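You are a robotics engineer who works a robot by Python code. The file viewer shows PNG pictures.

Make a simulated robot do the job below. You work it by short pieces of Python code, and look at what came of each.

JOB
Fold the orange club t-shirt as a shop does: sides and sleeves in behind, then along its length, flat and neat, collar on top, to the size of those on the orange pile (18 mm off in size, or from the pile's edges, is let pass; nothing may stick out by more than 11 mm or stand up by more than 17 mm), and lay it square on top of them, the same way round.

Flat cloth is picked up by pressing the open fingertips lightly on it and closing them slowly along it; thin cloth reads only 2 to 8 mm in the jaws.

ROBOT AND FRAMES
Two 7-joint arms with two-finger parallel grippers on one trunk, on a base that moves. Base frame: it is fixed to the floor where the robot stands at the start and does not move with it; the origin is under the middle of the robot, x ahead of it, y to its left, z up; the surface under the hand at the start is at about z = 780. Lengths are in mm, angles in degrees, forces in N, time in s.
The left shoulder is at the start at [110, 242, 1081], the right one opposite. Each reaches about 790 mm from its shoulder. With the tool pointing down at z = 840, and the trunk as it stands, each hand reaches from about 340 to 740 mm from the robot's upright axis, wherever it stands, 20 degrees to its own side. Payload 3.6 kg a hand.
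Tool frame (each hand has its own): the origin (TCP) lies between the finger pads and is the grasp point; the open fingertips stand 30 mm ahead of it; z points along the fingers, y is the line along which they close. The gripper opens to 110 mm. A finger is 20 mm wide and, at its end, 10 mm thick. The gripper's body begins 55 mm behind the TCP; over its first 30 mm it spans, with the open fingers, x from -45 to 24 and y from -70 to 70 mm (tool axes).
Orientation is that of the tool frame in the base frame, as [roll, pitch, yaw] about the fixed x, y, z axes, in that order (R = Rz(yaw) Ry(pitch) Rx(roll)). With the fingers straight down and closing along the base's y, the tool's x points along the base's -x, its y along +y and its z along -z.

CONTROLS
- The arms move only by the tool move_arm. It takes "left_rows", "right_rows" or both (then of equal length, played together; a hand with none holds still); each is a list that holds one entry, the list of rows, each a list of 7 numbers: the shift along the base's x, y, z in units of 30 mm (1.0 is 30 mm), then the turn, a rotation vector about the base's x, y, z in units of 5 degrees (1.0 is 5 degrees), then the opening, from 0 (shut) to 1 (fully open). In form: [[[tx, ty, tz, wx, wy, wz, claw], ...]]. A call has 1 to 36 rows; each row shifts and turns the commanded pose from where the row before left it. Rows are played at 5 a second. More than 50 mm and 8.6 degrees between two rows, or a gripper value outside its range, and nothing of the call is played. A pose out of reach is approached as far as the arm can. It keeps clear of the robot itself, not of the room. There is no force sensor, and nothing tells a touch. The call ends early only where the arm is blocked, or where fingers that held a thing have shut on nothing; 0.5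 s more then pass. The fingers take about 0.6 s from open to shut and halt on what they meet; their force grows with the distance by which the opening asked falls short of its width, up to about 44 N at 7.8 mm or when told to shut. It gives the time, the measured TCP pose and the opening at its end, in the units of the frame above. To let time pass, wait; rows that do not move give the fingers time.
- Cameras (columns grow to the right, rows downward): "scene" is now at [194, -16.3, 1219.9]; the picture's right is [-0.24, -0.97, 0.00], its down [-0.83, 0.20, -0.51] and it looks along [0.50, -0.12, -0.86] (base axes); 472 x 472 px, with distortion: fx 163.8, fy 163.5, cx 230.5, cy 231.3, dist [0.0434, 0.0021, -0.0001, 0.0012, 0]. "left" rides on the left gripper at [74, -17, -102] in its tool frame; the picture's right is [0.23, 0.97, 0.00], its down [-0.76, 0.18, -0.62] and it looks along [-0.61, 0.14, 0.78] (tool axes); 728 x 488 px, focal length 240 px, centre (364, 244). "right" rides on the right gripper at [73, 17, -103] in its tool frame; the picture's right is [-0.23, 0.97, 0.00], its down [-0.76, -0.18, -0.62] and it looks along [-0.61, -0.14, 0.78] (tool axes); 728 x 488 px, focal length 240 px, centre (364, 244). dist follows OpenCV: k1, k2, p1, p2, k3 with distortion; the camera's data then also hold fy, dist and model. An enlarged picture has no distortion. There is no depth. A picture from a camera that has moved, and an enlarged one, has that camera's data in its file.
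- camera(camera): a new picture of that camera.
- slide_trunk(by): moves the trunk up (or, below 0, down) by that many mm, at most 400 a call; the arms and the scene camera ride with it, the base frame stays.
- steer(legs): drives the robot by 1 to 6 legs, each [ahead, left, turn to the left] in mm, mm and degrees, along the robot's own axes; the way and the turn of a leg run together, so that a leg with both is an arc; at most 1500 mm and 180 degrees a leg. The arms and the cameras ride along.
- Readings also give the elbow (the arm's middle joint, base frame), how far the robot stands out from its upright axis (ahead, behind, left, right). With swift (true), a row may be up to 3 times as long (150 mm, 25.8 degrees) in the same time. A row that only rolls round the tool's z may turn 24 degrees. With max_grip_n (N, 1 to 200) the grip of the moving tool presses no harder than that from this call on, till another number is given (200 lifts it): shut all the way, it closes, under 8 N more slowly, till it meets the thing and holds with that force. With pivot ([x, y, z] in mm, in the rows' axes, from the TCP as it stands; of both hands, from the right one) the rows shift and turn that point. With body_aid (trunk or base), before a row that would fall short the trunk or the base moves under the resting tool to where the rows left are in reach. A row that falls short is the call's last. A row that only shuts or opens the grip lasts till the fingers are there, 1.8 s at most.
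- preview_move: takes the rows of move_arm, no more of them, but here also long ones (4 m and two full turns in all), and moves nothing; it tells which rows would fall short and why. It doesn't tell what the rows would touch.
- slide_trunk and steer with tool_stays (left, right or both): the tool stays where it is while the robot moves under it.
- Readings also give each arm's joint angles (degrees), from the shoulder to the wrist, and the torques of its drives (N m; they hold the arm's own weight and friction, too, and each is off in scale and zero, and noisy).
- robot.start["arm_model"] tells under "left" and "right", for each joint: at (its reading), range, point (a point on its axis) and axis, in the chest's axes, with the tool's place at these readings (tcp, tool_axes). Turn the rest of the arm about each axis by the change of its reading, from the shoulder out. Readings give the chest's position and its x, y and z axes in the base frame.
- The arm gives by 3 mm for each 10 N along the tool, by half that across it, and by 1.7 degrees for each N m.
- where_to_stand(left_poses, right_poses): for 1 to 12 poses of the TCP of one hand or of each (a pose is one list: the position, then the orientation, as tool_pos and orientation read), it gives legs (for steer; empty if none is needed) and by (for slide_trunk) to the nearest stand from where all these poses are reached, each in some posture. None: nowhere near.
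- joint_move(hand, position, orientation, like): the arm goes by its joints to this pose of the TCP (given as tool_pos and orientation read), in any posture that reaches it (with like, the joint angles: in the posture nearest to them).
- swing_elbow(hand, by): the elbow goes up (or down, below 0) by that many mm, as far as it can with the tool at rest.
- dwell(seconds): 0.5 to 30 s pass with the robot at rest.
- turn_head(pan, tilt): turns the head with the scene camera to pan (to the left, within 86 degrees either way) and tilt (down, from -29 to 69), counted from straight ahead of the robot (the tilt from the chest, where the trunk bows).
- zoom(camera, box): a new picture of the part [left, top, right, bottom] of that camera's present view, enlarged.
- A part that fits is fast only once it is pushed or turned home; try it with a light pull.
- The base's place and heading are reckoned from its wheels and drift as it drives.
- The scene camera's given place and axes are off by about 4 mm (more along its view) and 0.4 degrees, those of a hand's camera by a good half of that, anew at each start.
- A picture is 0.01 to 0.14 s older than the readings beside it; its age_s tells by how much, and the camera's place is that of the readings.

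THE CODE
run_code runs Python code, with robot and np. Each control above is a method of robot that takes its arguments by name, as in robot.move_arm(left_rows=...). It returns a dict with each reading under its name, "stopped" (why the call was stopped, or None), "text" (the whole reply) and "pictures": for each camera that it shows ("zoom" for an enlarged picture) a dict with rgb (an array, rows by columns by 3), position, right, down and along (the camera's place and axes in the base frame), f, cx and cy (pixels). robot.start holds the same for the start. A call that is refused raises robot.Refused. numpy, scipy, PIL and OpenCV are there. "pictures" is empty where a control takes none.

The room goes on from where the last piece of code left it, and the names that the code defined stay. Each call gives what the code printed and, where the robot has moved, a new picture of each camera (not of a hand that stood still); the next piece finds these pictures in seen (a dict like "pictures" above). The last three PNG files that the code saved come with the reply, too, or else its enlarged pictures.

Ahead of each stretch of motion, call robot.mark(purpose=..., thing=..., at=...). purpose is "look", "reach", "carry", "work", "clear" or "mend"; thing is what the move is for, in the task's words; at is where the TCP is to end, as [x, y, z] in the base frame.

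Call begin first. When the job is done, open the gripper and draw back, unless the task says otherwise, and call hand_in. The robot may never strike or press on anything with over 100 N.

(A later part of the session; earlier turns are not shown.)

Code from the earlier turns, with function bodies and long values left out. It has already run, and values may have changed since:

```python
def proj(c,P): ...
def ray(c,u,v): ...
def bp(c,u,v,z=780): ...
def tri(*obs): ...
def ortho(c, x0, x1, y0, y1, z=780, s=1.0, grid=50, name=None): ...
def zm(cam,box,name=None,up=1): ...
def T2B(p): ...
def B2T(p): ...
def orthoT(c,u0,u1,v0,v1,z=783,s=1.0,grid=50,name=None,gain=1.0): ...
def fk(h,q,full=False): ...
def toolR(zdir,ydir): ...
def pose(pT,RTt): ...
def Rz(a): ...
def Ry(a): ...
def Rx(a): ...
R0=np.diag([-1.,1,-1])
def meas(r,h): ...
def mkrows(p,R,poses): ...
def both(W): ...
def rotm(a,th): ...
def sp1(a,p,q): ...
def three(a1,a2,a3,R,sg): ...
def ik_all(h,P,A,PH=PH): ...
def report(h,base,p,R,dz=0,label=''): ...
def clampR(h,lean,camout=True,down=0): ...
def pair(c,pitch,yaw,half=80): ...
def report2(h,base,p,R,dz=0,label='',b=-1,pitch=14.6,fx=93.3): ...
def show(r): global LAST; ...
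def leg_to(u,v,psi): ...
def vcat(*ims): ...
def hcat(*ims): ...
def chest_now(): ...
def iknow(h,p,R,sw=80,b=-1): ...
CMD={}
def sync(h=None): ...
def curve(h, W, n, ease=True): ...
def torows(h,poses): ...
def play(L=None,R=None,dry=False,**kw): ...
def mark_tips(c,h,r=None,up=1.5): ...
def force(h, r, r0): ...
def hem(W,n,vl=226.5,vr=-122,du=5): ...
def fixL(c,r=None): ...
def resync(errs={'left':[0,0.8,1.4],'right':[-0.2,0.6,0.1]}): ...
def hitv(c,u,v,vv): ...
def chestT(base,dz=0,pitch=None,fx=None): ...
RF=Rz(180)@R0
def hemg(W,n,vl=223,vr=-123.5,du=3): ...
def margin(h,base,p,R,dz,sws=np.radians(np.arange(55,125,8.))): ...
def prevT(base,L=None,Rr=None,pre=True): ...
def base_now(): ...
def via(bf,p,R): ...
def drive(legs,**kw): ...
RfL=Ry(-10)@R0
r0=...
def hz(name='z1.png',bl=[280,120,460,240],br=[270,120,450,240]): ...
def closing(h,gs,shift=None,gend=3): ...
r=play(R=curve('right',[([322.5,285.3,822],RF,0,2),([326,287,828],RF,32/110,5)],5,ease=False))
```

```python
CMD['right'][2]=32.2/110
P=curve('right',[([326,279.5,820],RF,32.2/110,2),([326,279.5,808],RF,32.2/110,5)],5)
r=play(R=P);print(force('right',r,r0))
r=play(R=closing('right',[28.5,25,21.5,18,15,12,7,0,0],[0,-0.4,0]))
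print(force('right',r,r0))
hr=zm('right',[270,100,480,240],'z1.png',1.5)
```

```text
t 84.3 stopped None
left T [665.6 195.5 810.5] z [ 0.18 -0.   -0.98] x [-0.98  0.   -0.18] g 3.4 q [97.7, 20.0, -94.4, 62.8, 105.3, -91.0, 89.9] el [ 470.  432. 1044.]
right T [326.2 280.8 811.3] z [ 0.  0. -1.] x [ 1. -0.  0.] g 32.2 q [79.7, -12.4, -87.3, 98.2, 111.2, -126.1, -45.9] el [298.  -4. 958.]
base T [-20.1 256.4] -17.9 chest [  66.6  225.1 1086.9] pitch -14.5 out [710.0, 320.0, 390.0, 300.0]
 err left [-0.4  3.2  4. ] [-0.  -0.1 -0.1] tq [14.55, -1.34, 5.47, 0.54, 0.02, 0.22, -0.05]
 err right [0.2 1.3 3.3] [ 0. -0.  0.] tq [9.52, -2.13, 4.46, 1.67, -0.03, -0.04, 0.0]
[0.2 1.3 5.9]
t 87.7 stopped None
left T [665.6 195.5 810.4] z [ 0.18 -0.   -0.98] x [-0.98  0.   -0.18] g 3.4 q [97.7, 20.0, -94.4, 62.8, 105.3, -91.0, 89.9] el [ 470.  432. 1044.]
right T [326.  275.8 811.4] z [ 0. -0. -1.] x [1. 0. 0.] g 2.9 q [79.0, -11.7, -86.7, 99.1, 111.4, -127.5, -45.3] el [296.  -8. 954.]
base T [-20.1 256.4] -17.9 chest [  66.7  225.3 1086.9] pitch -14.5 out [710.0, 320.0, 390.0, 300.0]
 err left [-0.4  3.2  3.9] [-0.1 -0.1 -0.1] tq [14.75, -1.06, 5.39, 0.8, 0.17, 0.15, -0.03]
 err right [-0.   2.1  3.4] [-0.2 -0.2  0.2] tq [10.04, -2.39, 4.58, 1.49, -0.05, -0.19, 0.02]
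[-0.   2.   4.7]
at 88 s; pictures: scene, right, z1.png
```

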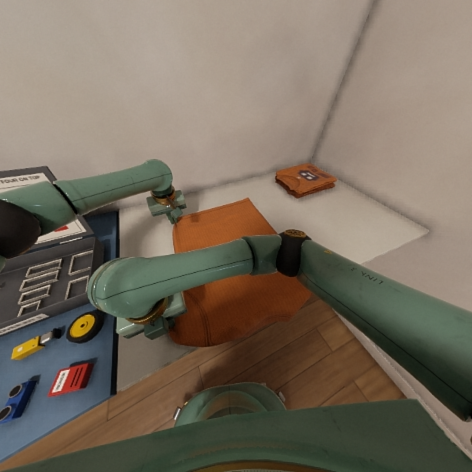

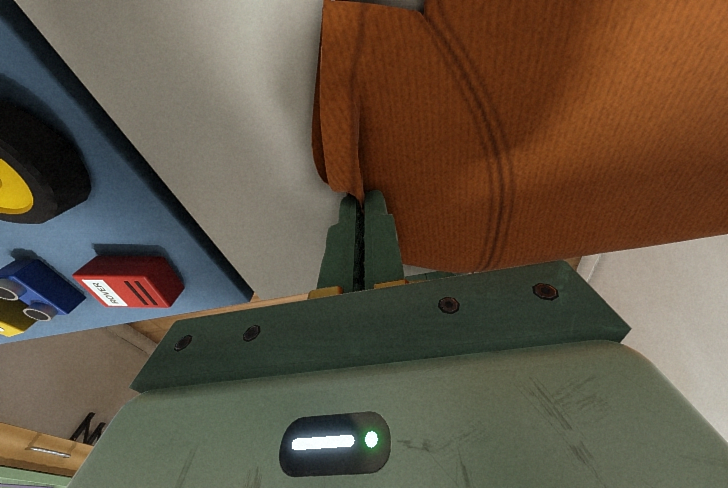

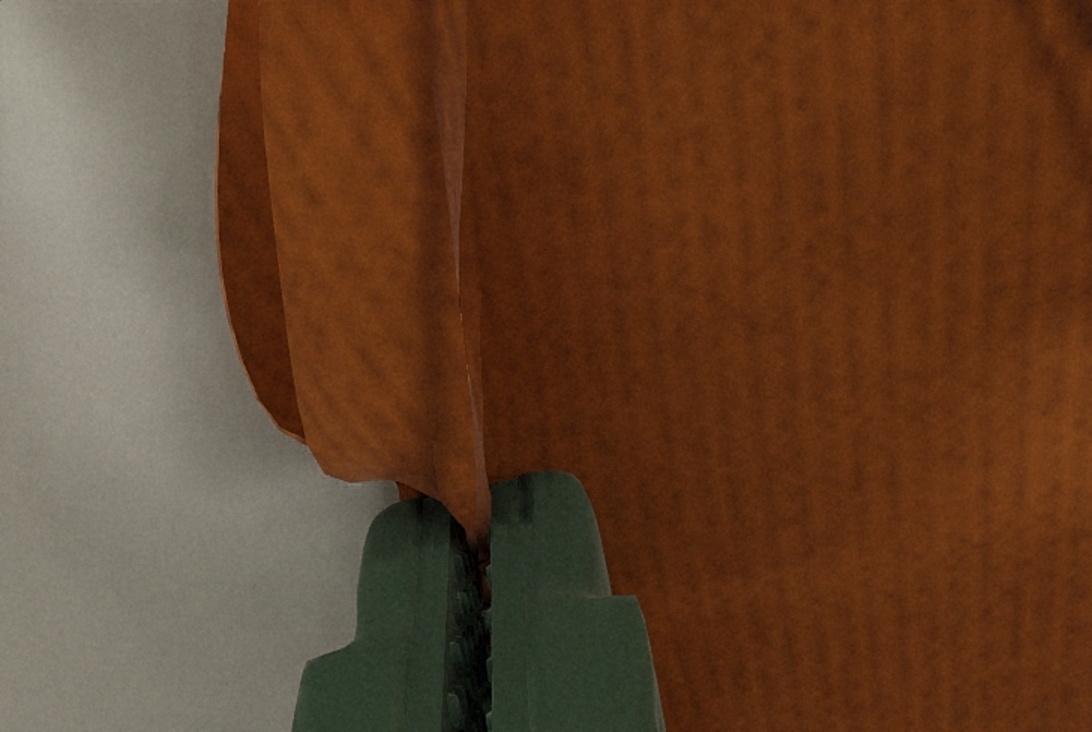

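```python
def arc(h,n,v1,H,th1,zend,Rf,ulist=None,g=0):
    p0,Rs,_=CMD[h];tip0=p0+30*Rs[:,2];out=[]
    s=np.cumsum(np.minimum(1,np.minimum((np.arange(n)+.6)/2.5,(n-np.arange(n)-.4)/2.5)));s/=s[-1]
    for x in s:
        th=np.radians(th1)*x;f=(1-np.cos(th))/2;R=Rf(f)
        tip=np.array([tip0[0]+(0 if ulist is None else ulist*f),tip0[1]+(v1-tip0[1])*f,tip0[2]+H*np.sin(th)+zend*f])
        out.append((tip-30*R[:,2],R,g))
    return out
robot.mark(purpose='work',thing='left side and sleeve of the orange t-shirt',at=list(T2B([326,8,822])))
PL=arc('left',20,88,42,168,12,lambda f:Ry(-10-8*f)@R0)
PR=arc('right',20,7,105,168,10,lambda f:RF)
r=play(L=PL,R=PR)
if r:
    ys2=zm('scene',[110,150,360,400],'z2.png',2);orthoT(ys2,150,800,-290,390,z=786,s=1.5,name='o1.png',gain=1.2)
```

```text
t 93.0 stopped None
left T [661.6  91.7 827.4] z [ 0.31  0.   -0.95] x [-0.95 -0.   -0.31] g 3.4 q [98.6, 1.8, -94.9, 47.0, 98.5, -89.0, 93.2] el [ 449.  335. 1048.]
right T [326.1  11.5 839.5] z [-0. -0. -1.] x [ 1.  0. -0.] g 2.9 q [75.8, 35.1, -69.9, 126.8, 122.3, -134.2, -63.1] el [ 192. -235.  961.]
base T [-20.1 256.4] -17.9 chest [  67.   224.5 1087.5] pitch -14.5 out [730.0, 320.0, 300.0, 470.0]
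 err left [-0.4  2.6  1.3] [ 0.1 -0.1  0.1] tq [17.93, -0.43, 5.36, 0.38, -0.35, -0.03, -0.03]
 err right [ 0.1  1.6 -0.2] [-0.1  0.2  0.1] tq [11.96, 0.68, 5.62, 1.95, -0.01, -0.02, 0.03]
at 93 s; pictures: scene, right, left, z2.png, o1.png
```

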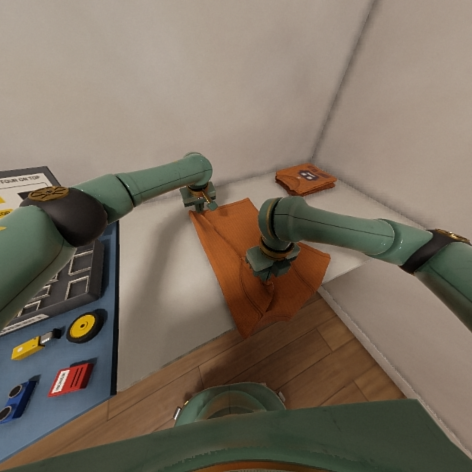

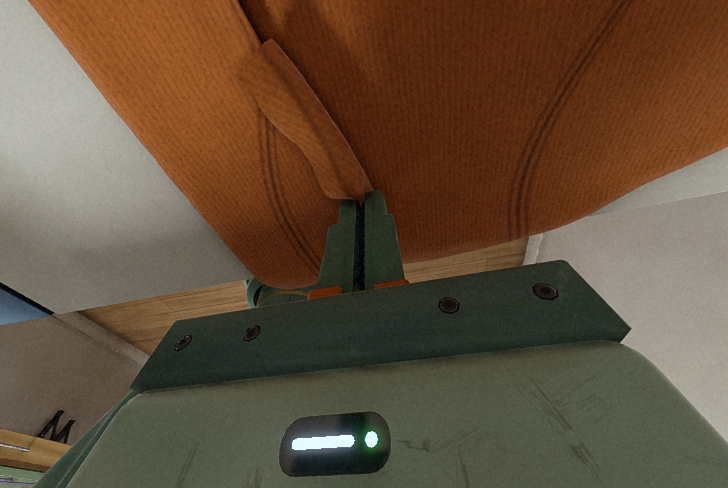

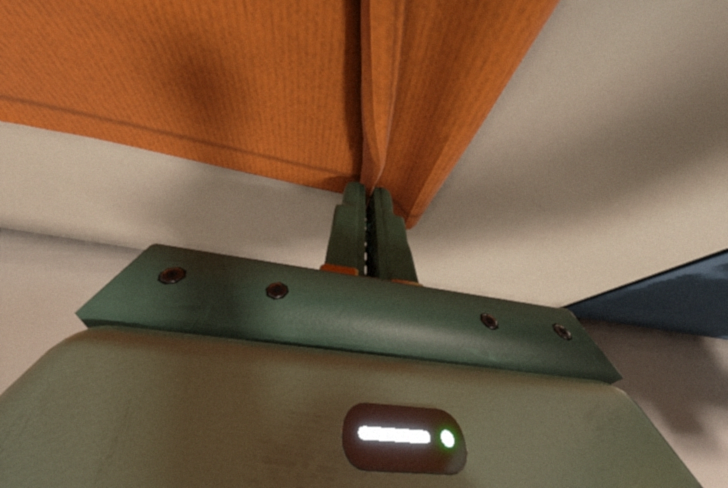

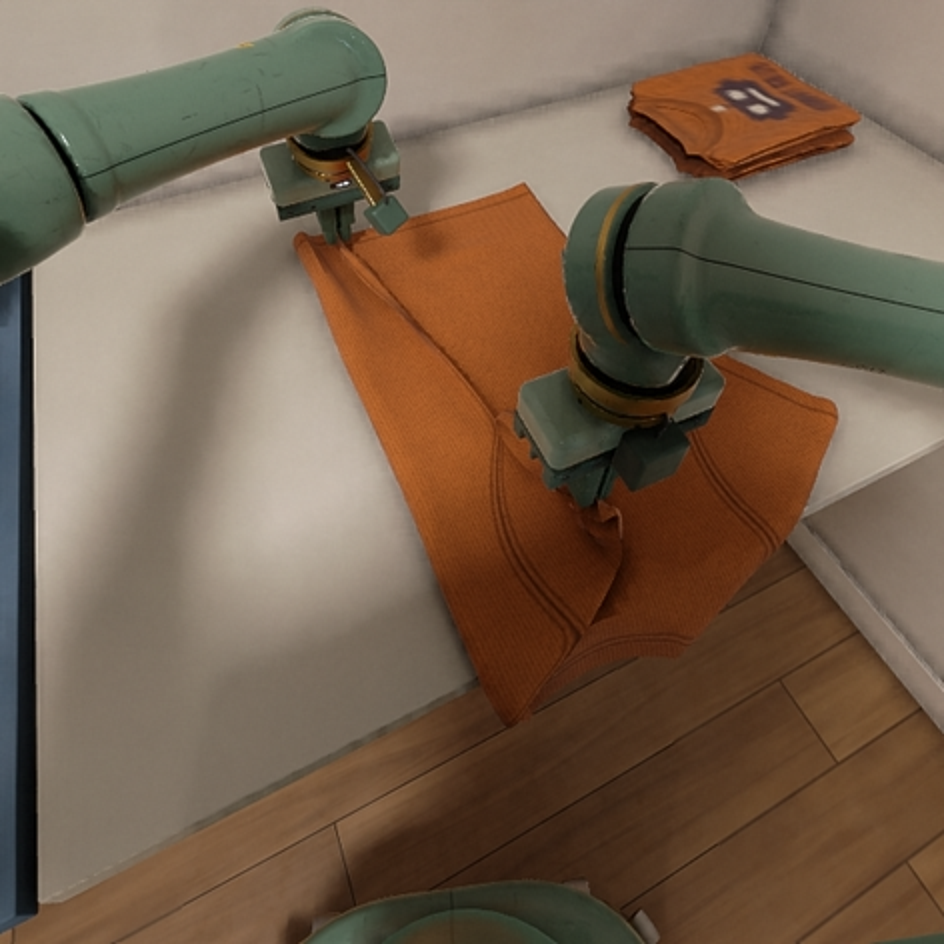

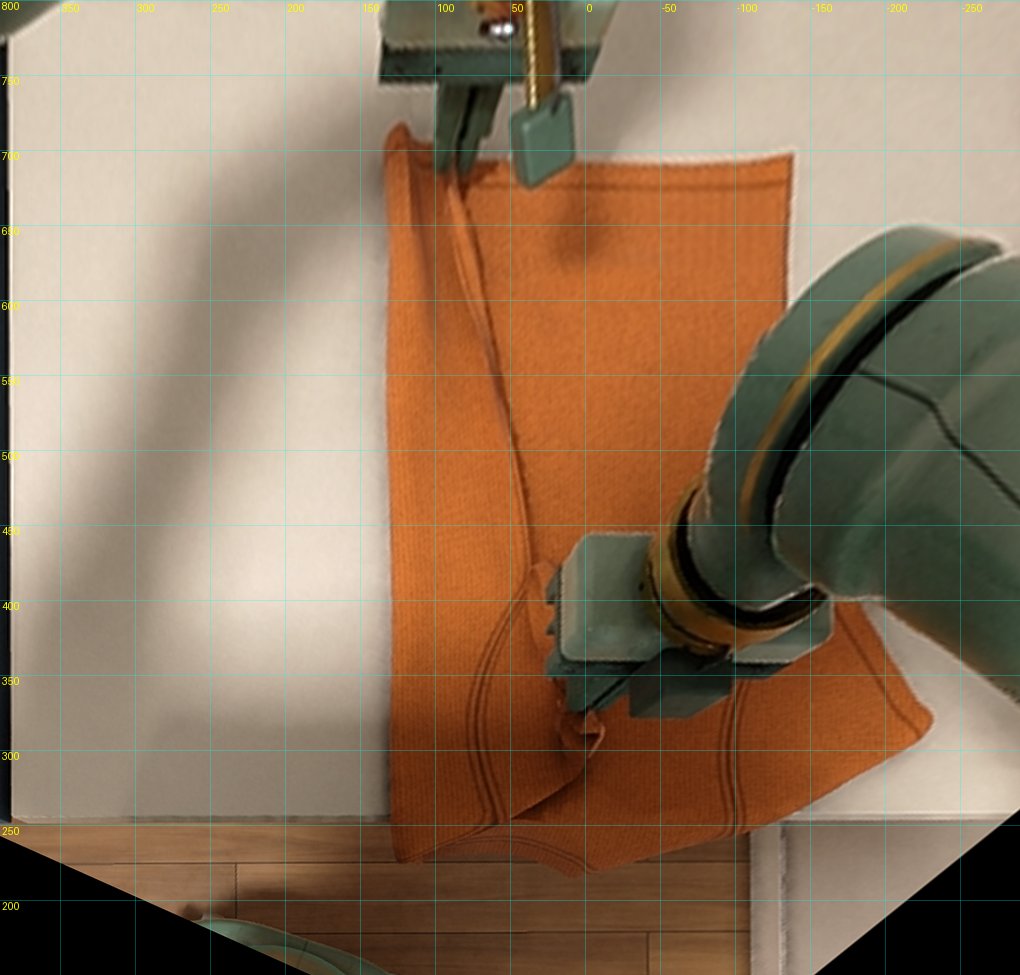

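```python
def Lp(v,z,ln,ut=671.2): 
    R=Ry(-ln)@R0;return [ut-30*R[0,2],v-2.6,z-1.3],R
robot.mark(purpose='mend',thing='left side fold of the orange t-shirt',at=list(T2B([326,20,822])))
WL=[(*Lp(100,845,17),0,3),(*Lp(114,862,16),0,6),(*Lp(141,857,14),0,9),(*Lp(124,841,15),0,13),(*Lp(106,827,16),0,18)]
WR=[([326,53,895],RF,0,3),([326,96,938],RF,0,6),([326,136,930],RF,0,9),([326,88,882],RF,0,13),([326,32,836],RF,0,18)]
r=play(L=curve('left',WL,22),R=curve('right',WR,22))
if r:
    ys2=zm('scene',[150,170,350,370],'z2.png',2);orthoT(ys2,180,760,-260,240,z=786,s=1.8,grid=25,name='o1.png',gain=1.2)
```

```text
t 97.9 stopped None
left T [662.3 105.6 827.2] z [ 0.27  0.   -0.96] x [-0.96 -0.   -0.27] g 3.4 q [99.0, 4.4, -95.0, 49.1, 101.2, -89.7, 92.4] el [ 454.  348. 1050.]
right T [325.8  33.2 836.5] z [-0. -0. -1.] x [ 1.  0. -0.] g 2.9 q [76.6, 31.4, -72.2, 126.3, 121.5, -133.9, -59.9] el [ 207. -221.  959.]
base T [-20.1 256.4] -17.9 chest [  67.1  224.4 1087.3] pitch -14.6 out [730.0, 320.0, 310.0, 450.0]
 err left [-0.6  2.2  1.5] [0.  0.1 0. ] tq [17.67, -0.81, 5.62, 0.09, -0.36, 0.0, 0.0]
 err right [-0.2  1.2  0.5] [-0.1  0.2  0.1] tq [12.85, 0.71, 5.64, 2.05, 0.0, -0.03, 0.05]
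at 98 s; pictures: scene, right, left, z2.png, o1.png
```

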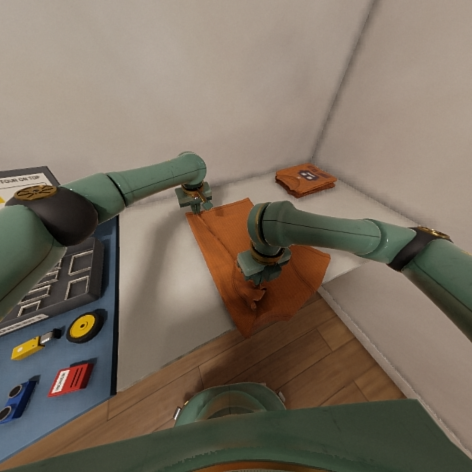

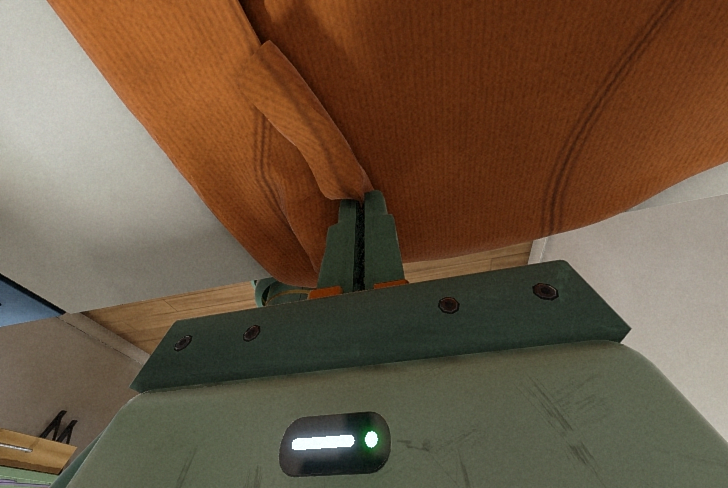

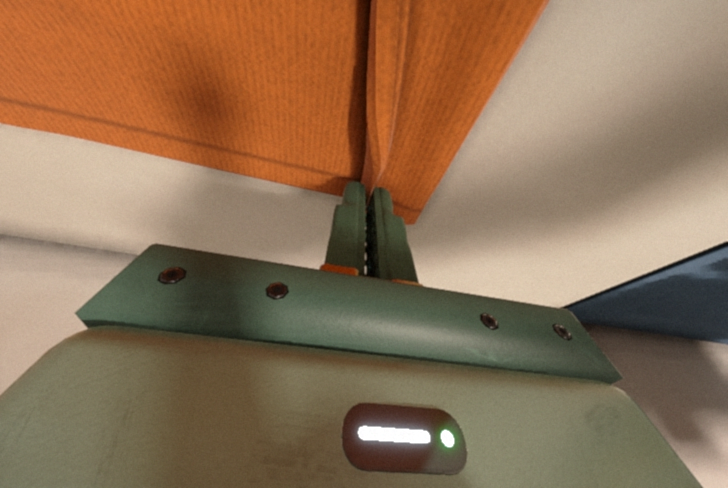

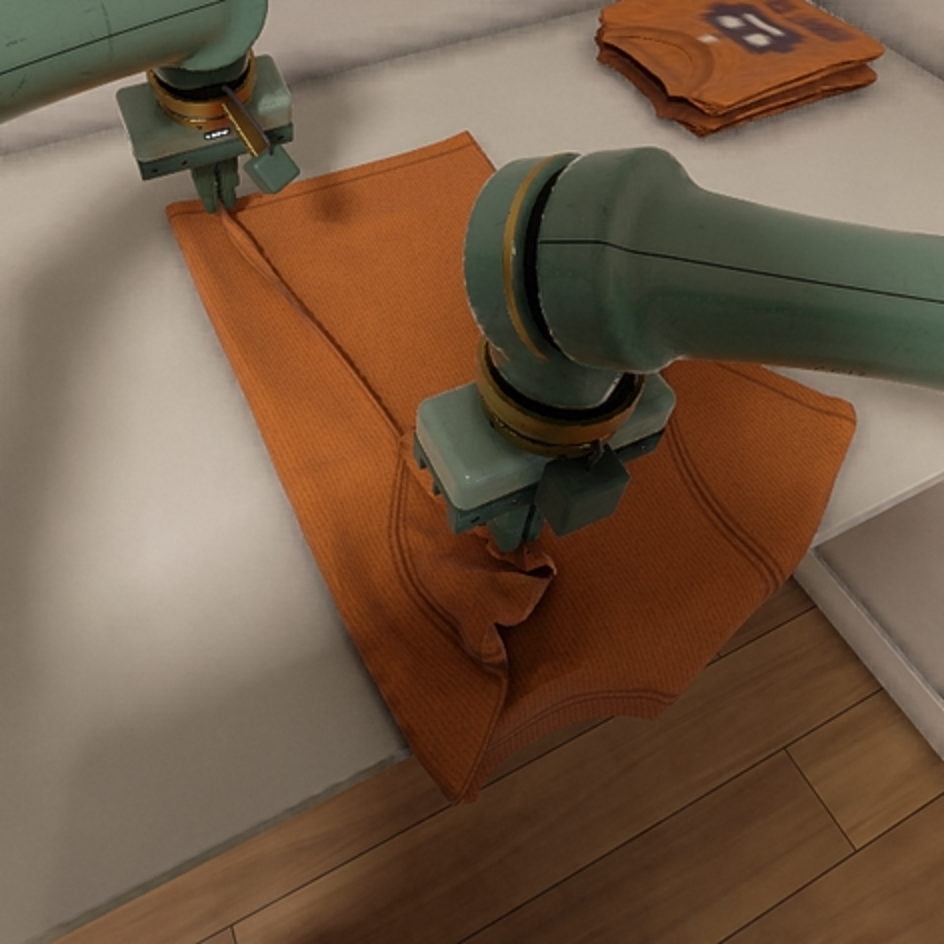

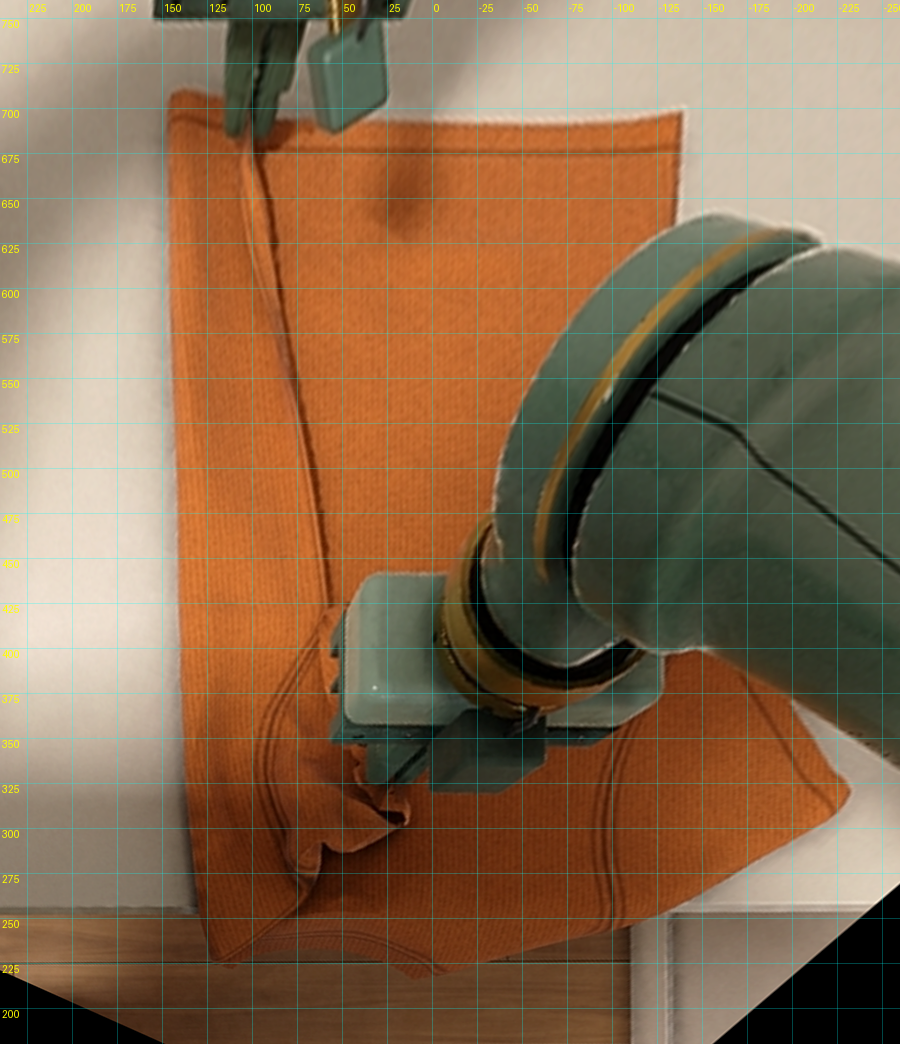

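```python
WL=[(*Lp(112,848,16),0,3),(*Lp(135,858,14),0,6),(*Lp(165,850,12),0,9),(*Lp(175,842,11),0,12)]
WR=[([326,72,895],RF,0,3),([326,125,932],RF,0,6),([326,195,912],RF,0,9),([326,232,876],RF,0,12)]
r=play(L=curve('left',WL,15),R=curve('right',WR,15))
if r:
    ys2=zm('scene',[130,180,350,400],'z2.png',2);orthoT(ys2,180,760,-260,340,z=786,s=1.6,grid=25,name='o1.png',gain=1.2)
```

```text
t 101.4 stopped None
left T [664.8 175.2 842. ] z [ 0.19 -0.   -0.98] x [-0.98 -0.   -0.19] g 3.4 q [100.2, 17.7, -92.8, 62.3, 106.8, -94.9, 92.9] el [ 471.  418. 1058.]
right T [325.1 232.9 876.1] z [ 0. -0. -1.] x [1. 0. 0.] g 2.9 q [91.0, -5.0, -83.2, 108.5, 124.8, -127.4, -41.1] el [ 313.  -51. 1013.]
base T [-20.1 256.4] -17.9 chest [  67.1  224.5 1087.1] pitch -14.6 out [710.0, 320.0, 380.0, 300.0]
 err left [-0.7  2.8  1.3] [-0.2 -0.1  0.1] tq [17.93, -0.74, 6.75, 0.17, -0.18, -0.1, -0.04]
 err right [-0.9  0.9  0.1] [-0.2 -0.1 -0. ] tq [12.1, -1.41, 6.78, 1.42, -0.05, 0.02, 0.0]
at 102 s; pictures: scene, right, left, z2.png, o1.png
```

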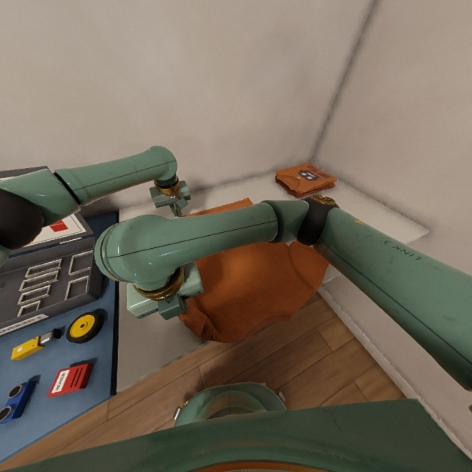

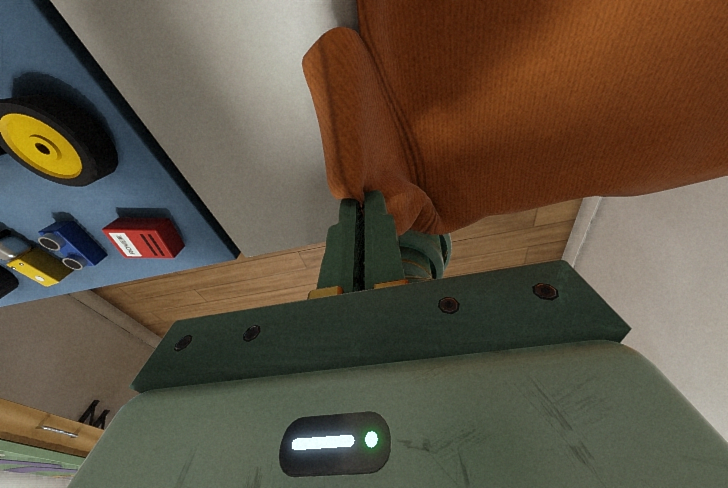

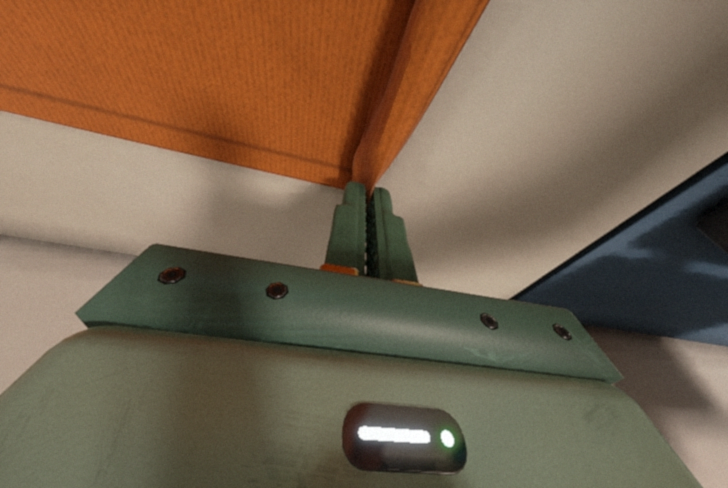

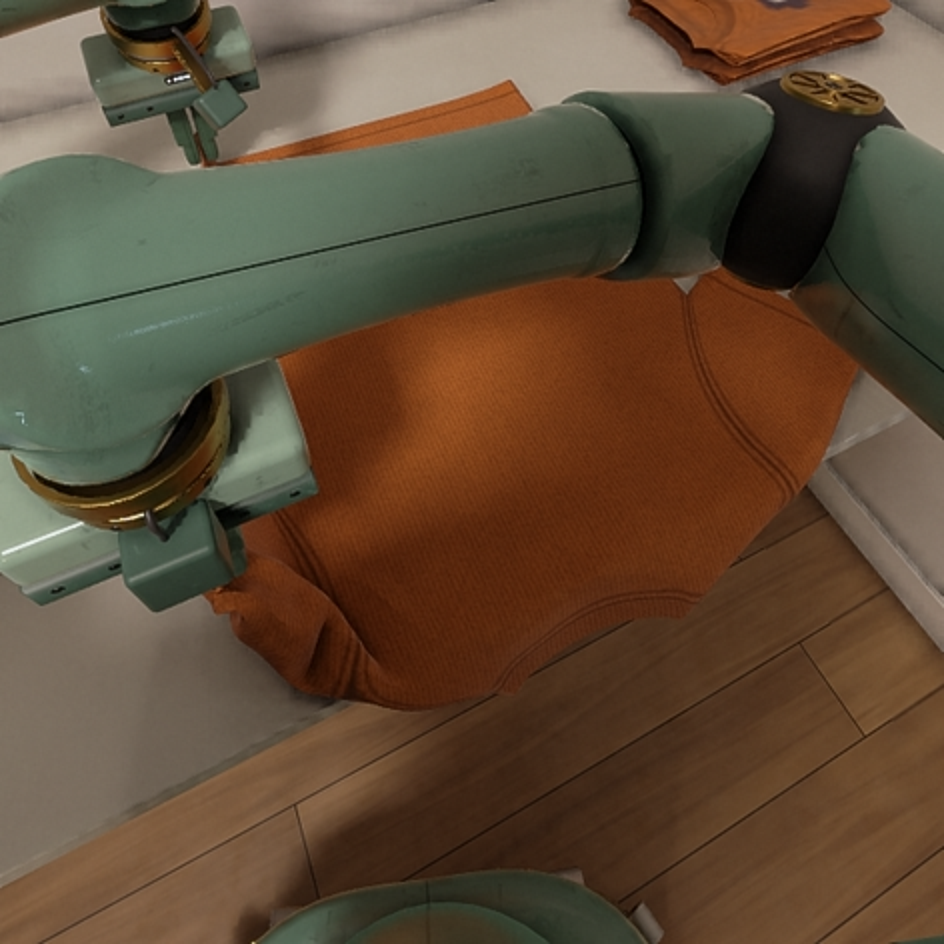

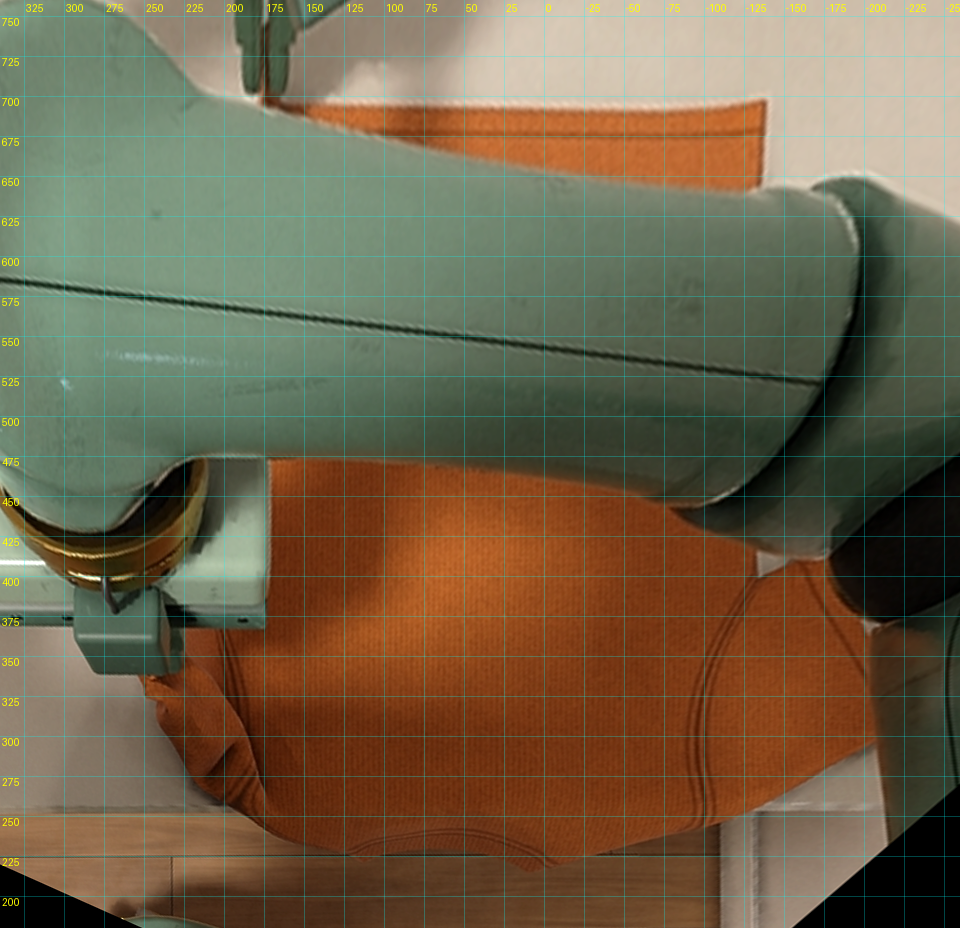

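```python
WL=[(*Lp(194,826,10),0,4),(*Lp(194,828,10),0,7),(*Lp(192,832,10),0,10),(*Lp(183,839,11),0,13),(*Lp(150,843,13),0,17),(*Lp(110,828,16),0,22)]
WR=[([326,280,836],RF,0,4),([326,252,862],RF,0,7),([326,198,870],RF,0,10),([326,140,865],RF,0,13),([326,88,852],RF,0,17),([326,46,838],RF,0,22)]
r=play(L=curve('left',WL,28),R=curve('right',WR,28))
if r:
    ys2=zm('scene',[150,170,350,370],'z2.png',2);orthoT(ys2,180,760,-260,240,z=786,s=1.8,grid=25,name='o1.png',gain=1.2)
```

```text
t 107.5 stopped None
left T [662.5 109.8 828.3] z [ 0.28  0.   -0.96] x [-0.96 -0.   -0.28] g 3.4 q [99.0, 5.5, -94.8, 50.7, 100.8, -90.1, 93.1] el [ 457.  353. 1050.]
right T [325.4  47.  837.8] z [-0. -0. -1.] x [ 1.  0. -0.] g 2.9 q [79.0, 29.4, -75.0, 126.0, 120.8, -131.4, -58.7] el [ 218. -214.  967.]
base T [-20.1 256.4] -17.9 chest [  67.   224.5 1087.3] pitch -14.6 out [720.0, 320.0, 310.0, 440.0]
 err left [-0.5  2.4  1.6] [ 0.  -0.1  0. ] tq [17.98, -0.15, 5.68, 0.49, -0.36, 0.03, 0.0]
 err right [-0.6  1.  -0.2] [-0.1  0.1  0.1] tq [12.17, 0.76, 6.03, 2.14, 0.0, 0.04, -0.02]
at 108 s; pictures: scene, right, left, z2.png, o1.png
```

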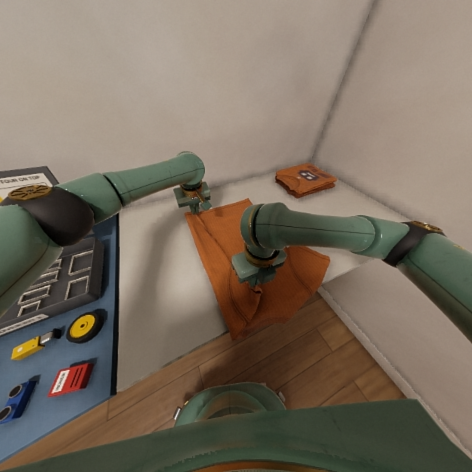

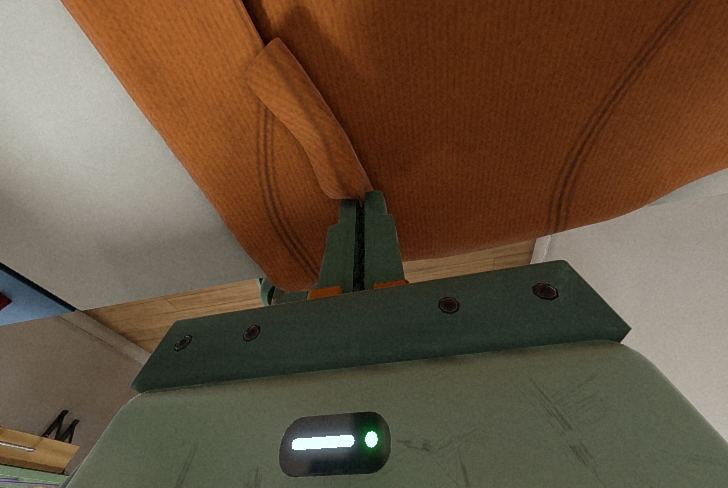

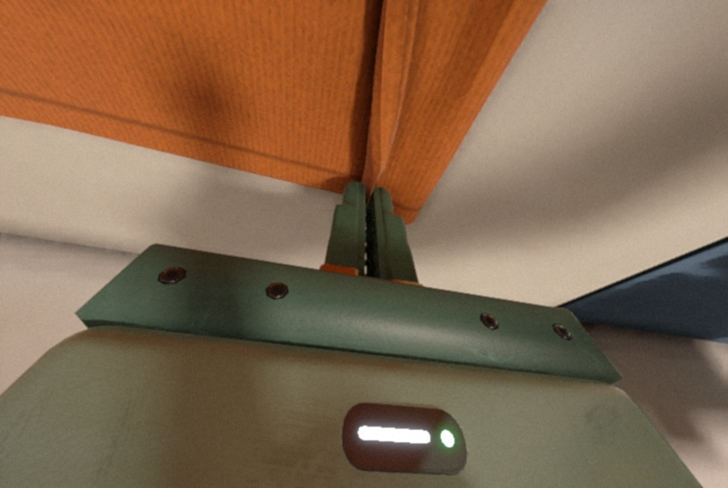

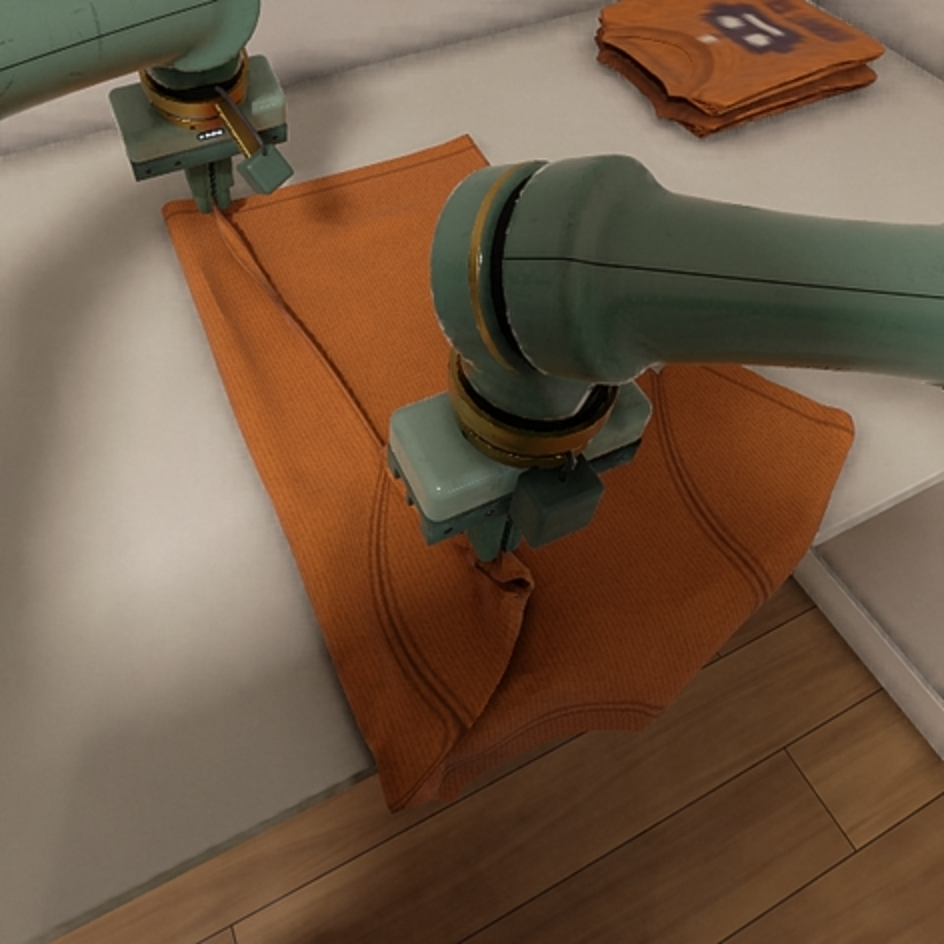

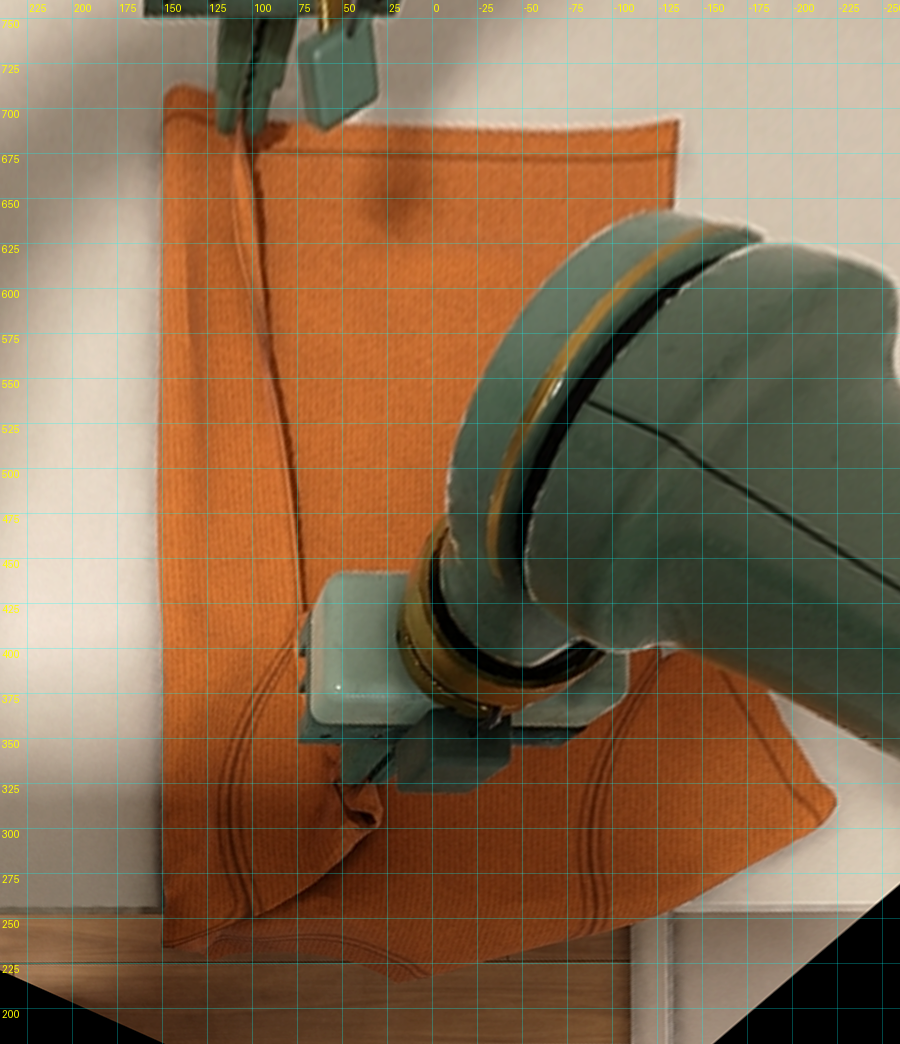

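```python
WL=[(*Lp(102,820,16),0,3),(*Lp(92,821,16),22/110,6),(*Lp(84,824,16),36/110,8),(*Lp(80,860,16),36/110,12)]
WR=[([326,46,820],RF,0,3),([326,36,821],RF,22/110,6),([326,25,823],RF,44/110,8),([326,20,865],RF,44/110,12)]
robot.mark(purpose='clear',thing='left side fold of the orange t-shirt',at=list(T2B([326,20,865])))
r=play(L=curve('left',WL,12,ease=False),R=curve('right',WR,12,ease=False))
if r:
    ys2=zm('scene',[150,170,350,370],'z2.png',2);orthoT(ys2,180,760,-260,240,z=786,s=1.8,grid=25,name='o1.png',gain=1.2)
```

```text
t 110.8 stopped None
left T [662.   79.2 860.6] z [ 0.27 -0.   -0.96] x [-0.96 -0.   -0.27] g 35.8 q [101.1, -1.7, -91.6, 40.8, 103.1, -94.2, 90.9] el [ 443.  316. 1063.]
right T [324.8  21.4 865.2] z [ 0. -0. -1.] x [1. 0. 0.] g 43.7 q [82.8, 34.0, -72.6, 127.8, 126.9, -132.3, -60.1] el [ 209. -235.  989.]
base T [-20.1 256.4] -17.9 chest [  67.1  224.9 1086.6] pitch -14.6 out [730.0, 320.0, 300.0, 460.0]
 err left [-1.   1.8  1.9] [-0.1  0.1  0.1] tq [18.28, -0.42, 4.6, 0.31, -0.22, -0.08, 0.01]
 err right [-1.2  1.4  0.2] [-0.2 -0.   0.1] tq [12.82, 0.23, 5.8, 1.06, 0.01, 0.01, 0.03]
at 111 s; pictures: scene, right, left, z2.png, o1.png
```

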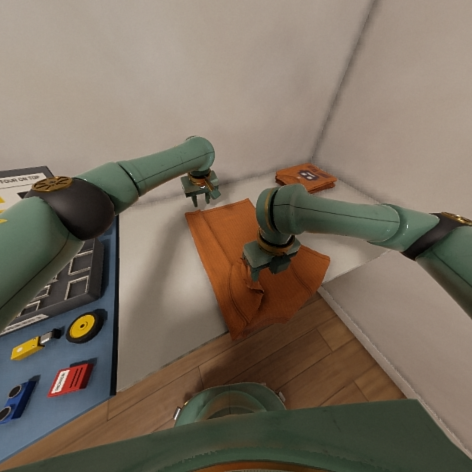

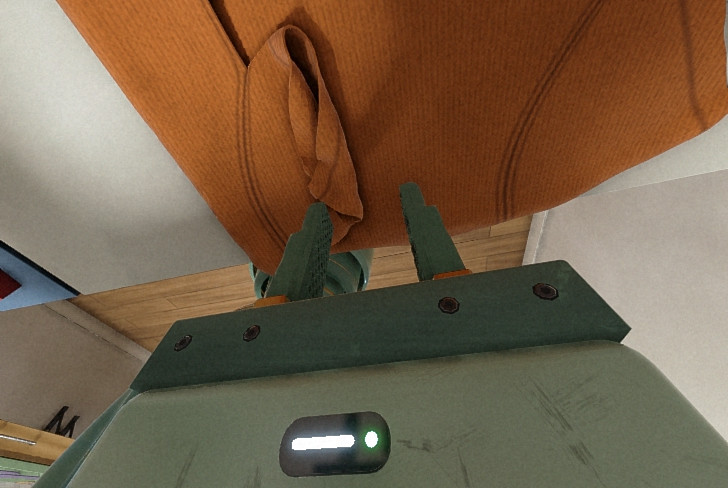

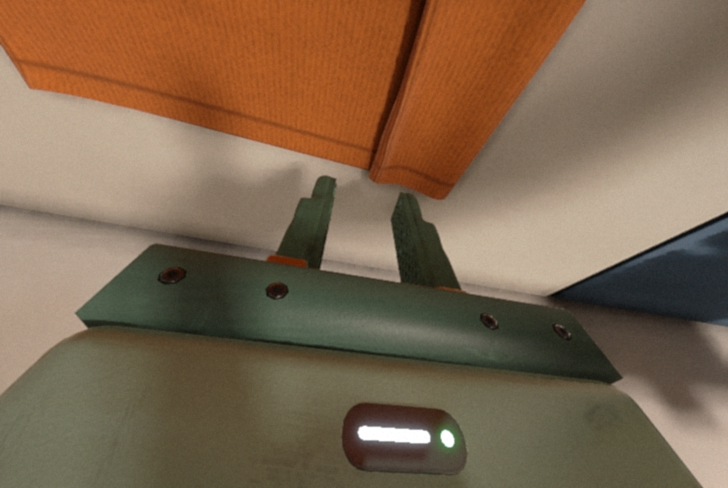

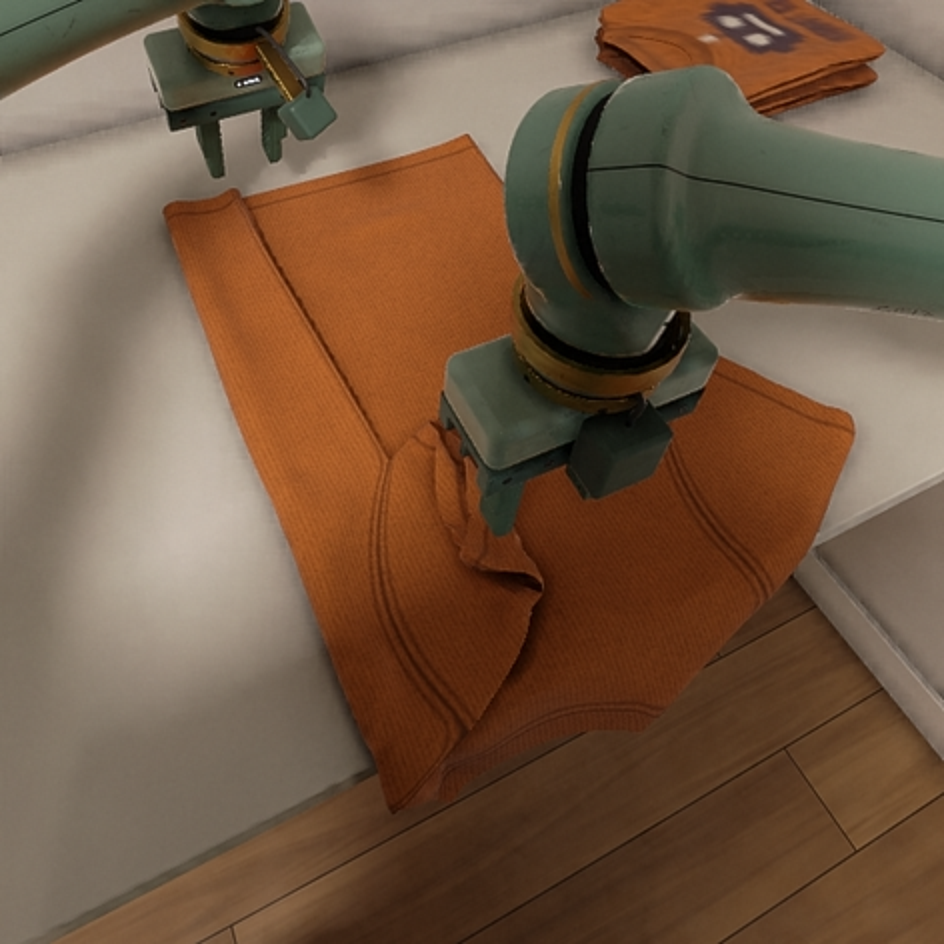

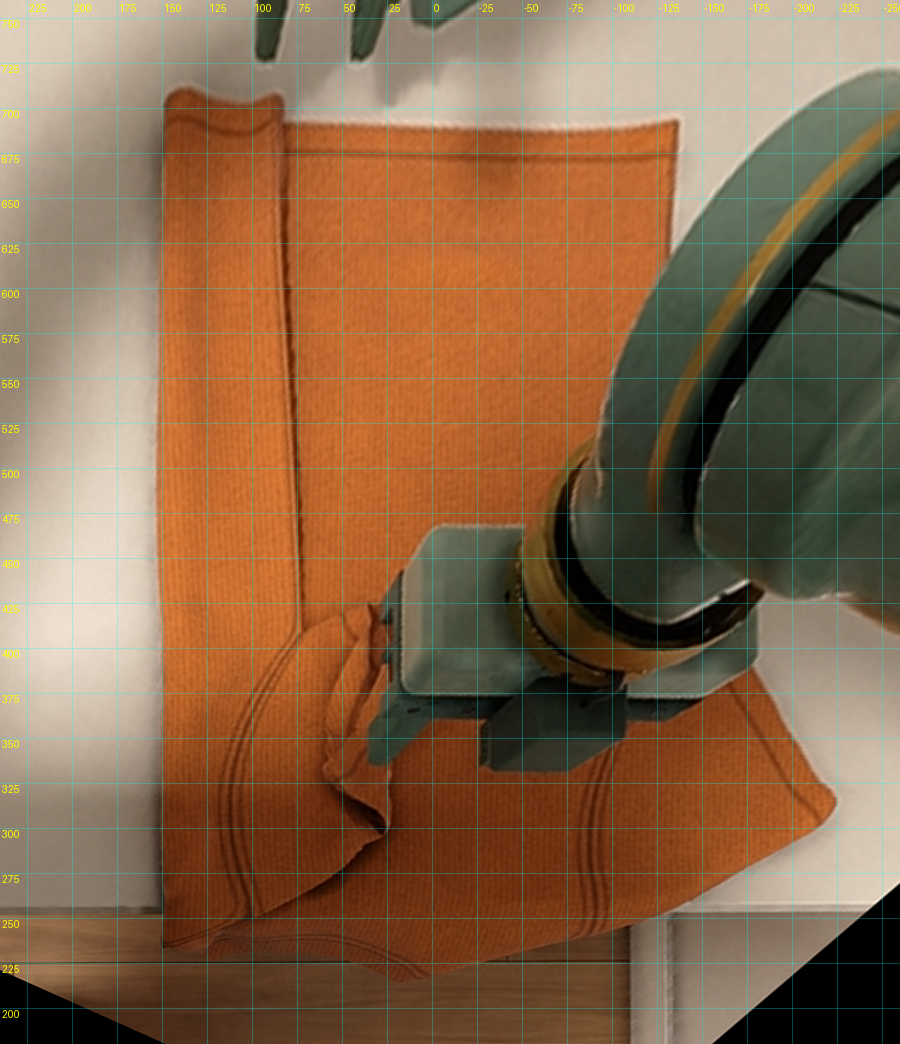

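```python
hr=zm('right',[150,10,570,290],'z1.png',1.6)
ysz=zm('scene',[210,250,300,340],'z2.png',2)
a=orthoT(hr,210,440,-20,190,z=786,s=3,grid=20,gain=1.4);b=orthoT(ysz,210,440,-20,190,z=786,s=3,grid=20,gain=1.4)
hcat(a,b).save('o1.png')
print(B2T(hr['position']),B2T(ysz['position']))
```

```text
[397.78079048   4.3500262  967.        ] [ 174.19437915  181.08906171 1234.7       ]
at 111 s; pictures: z1.png, z2.png, o1.png
```

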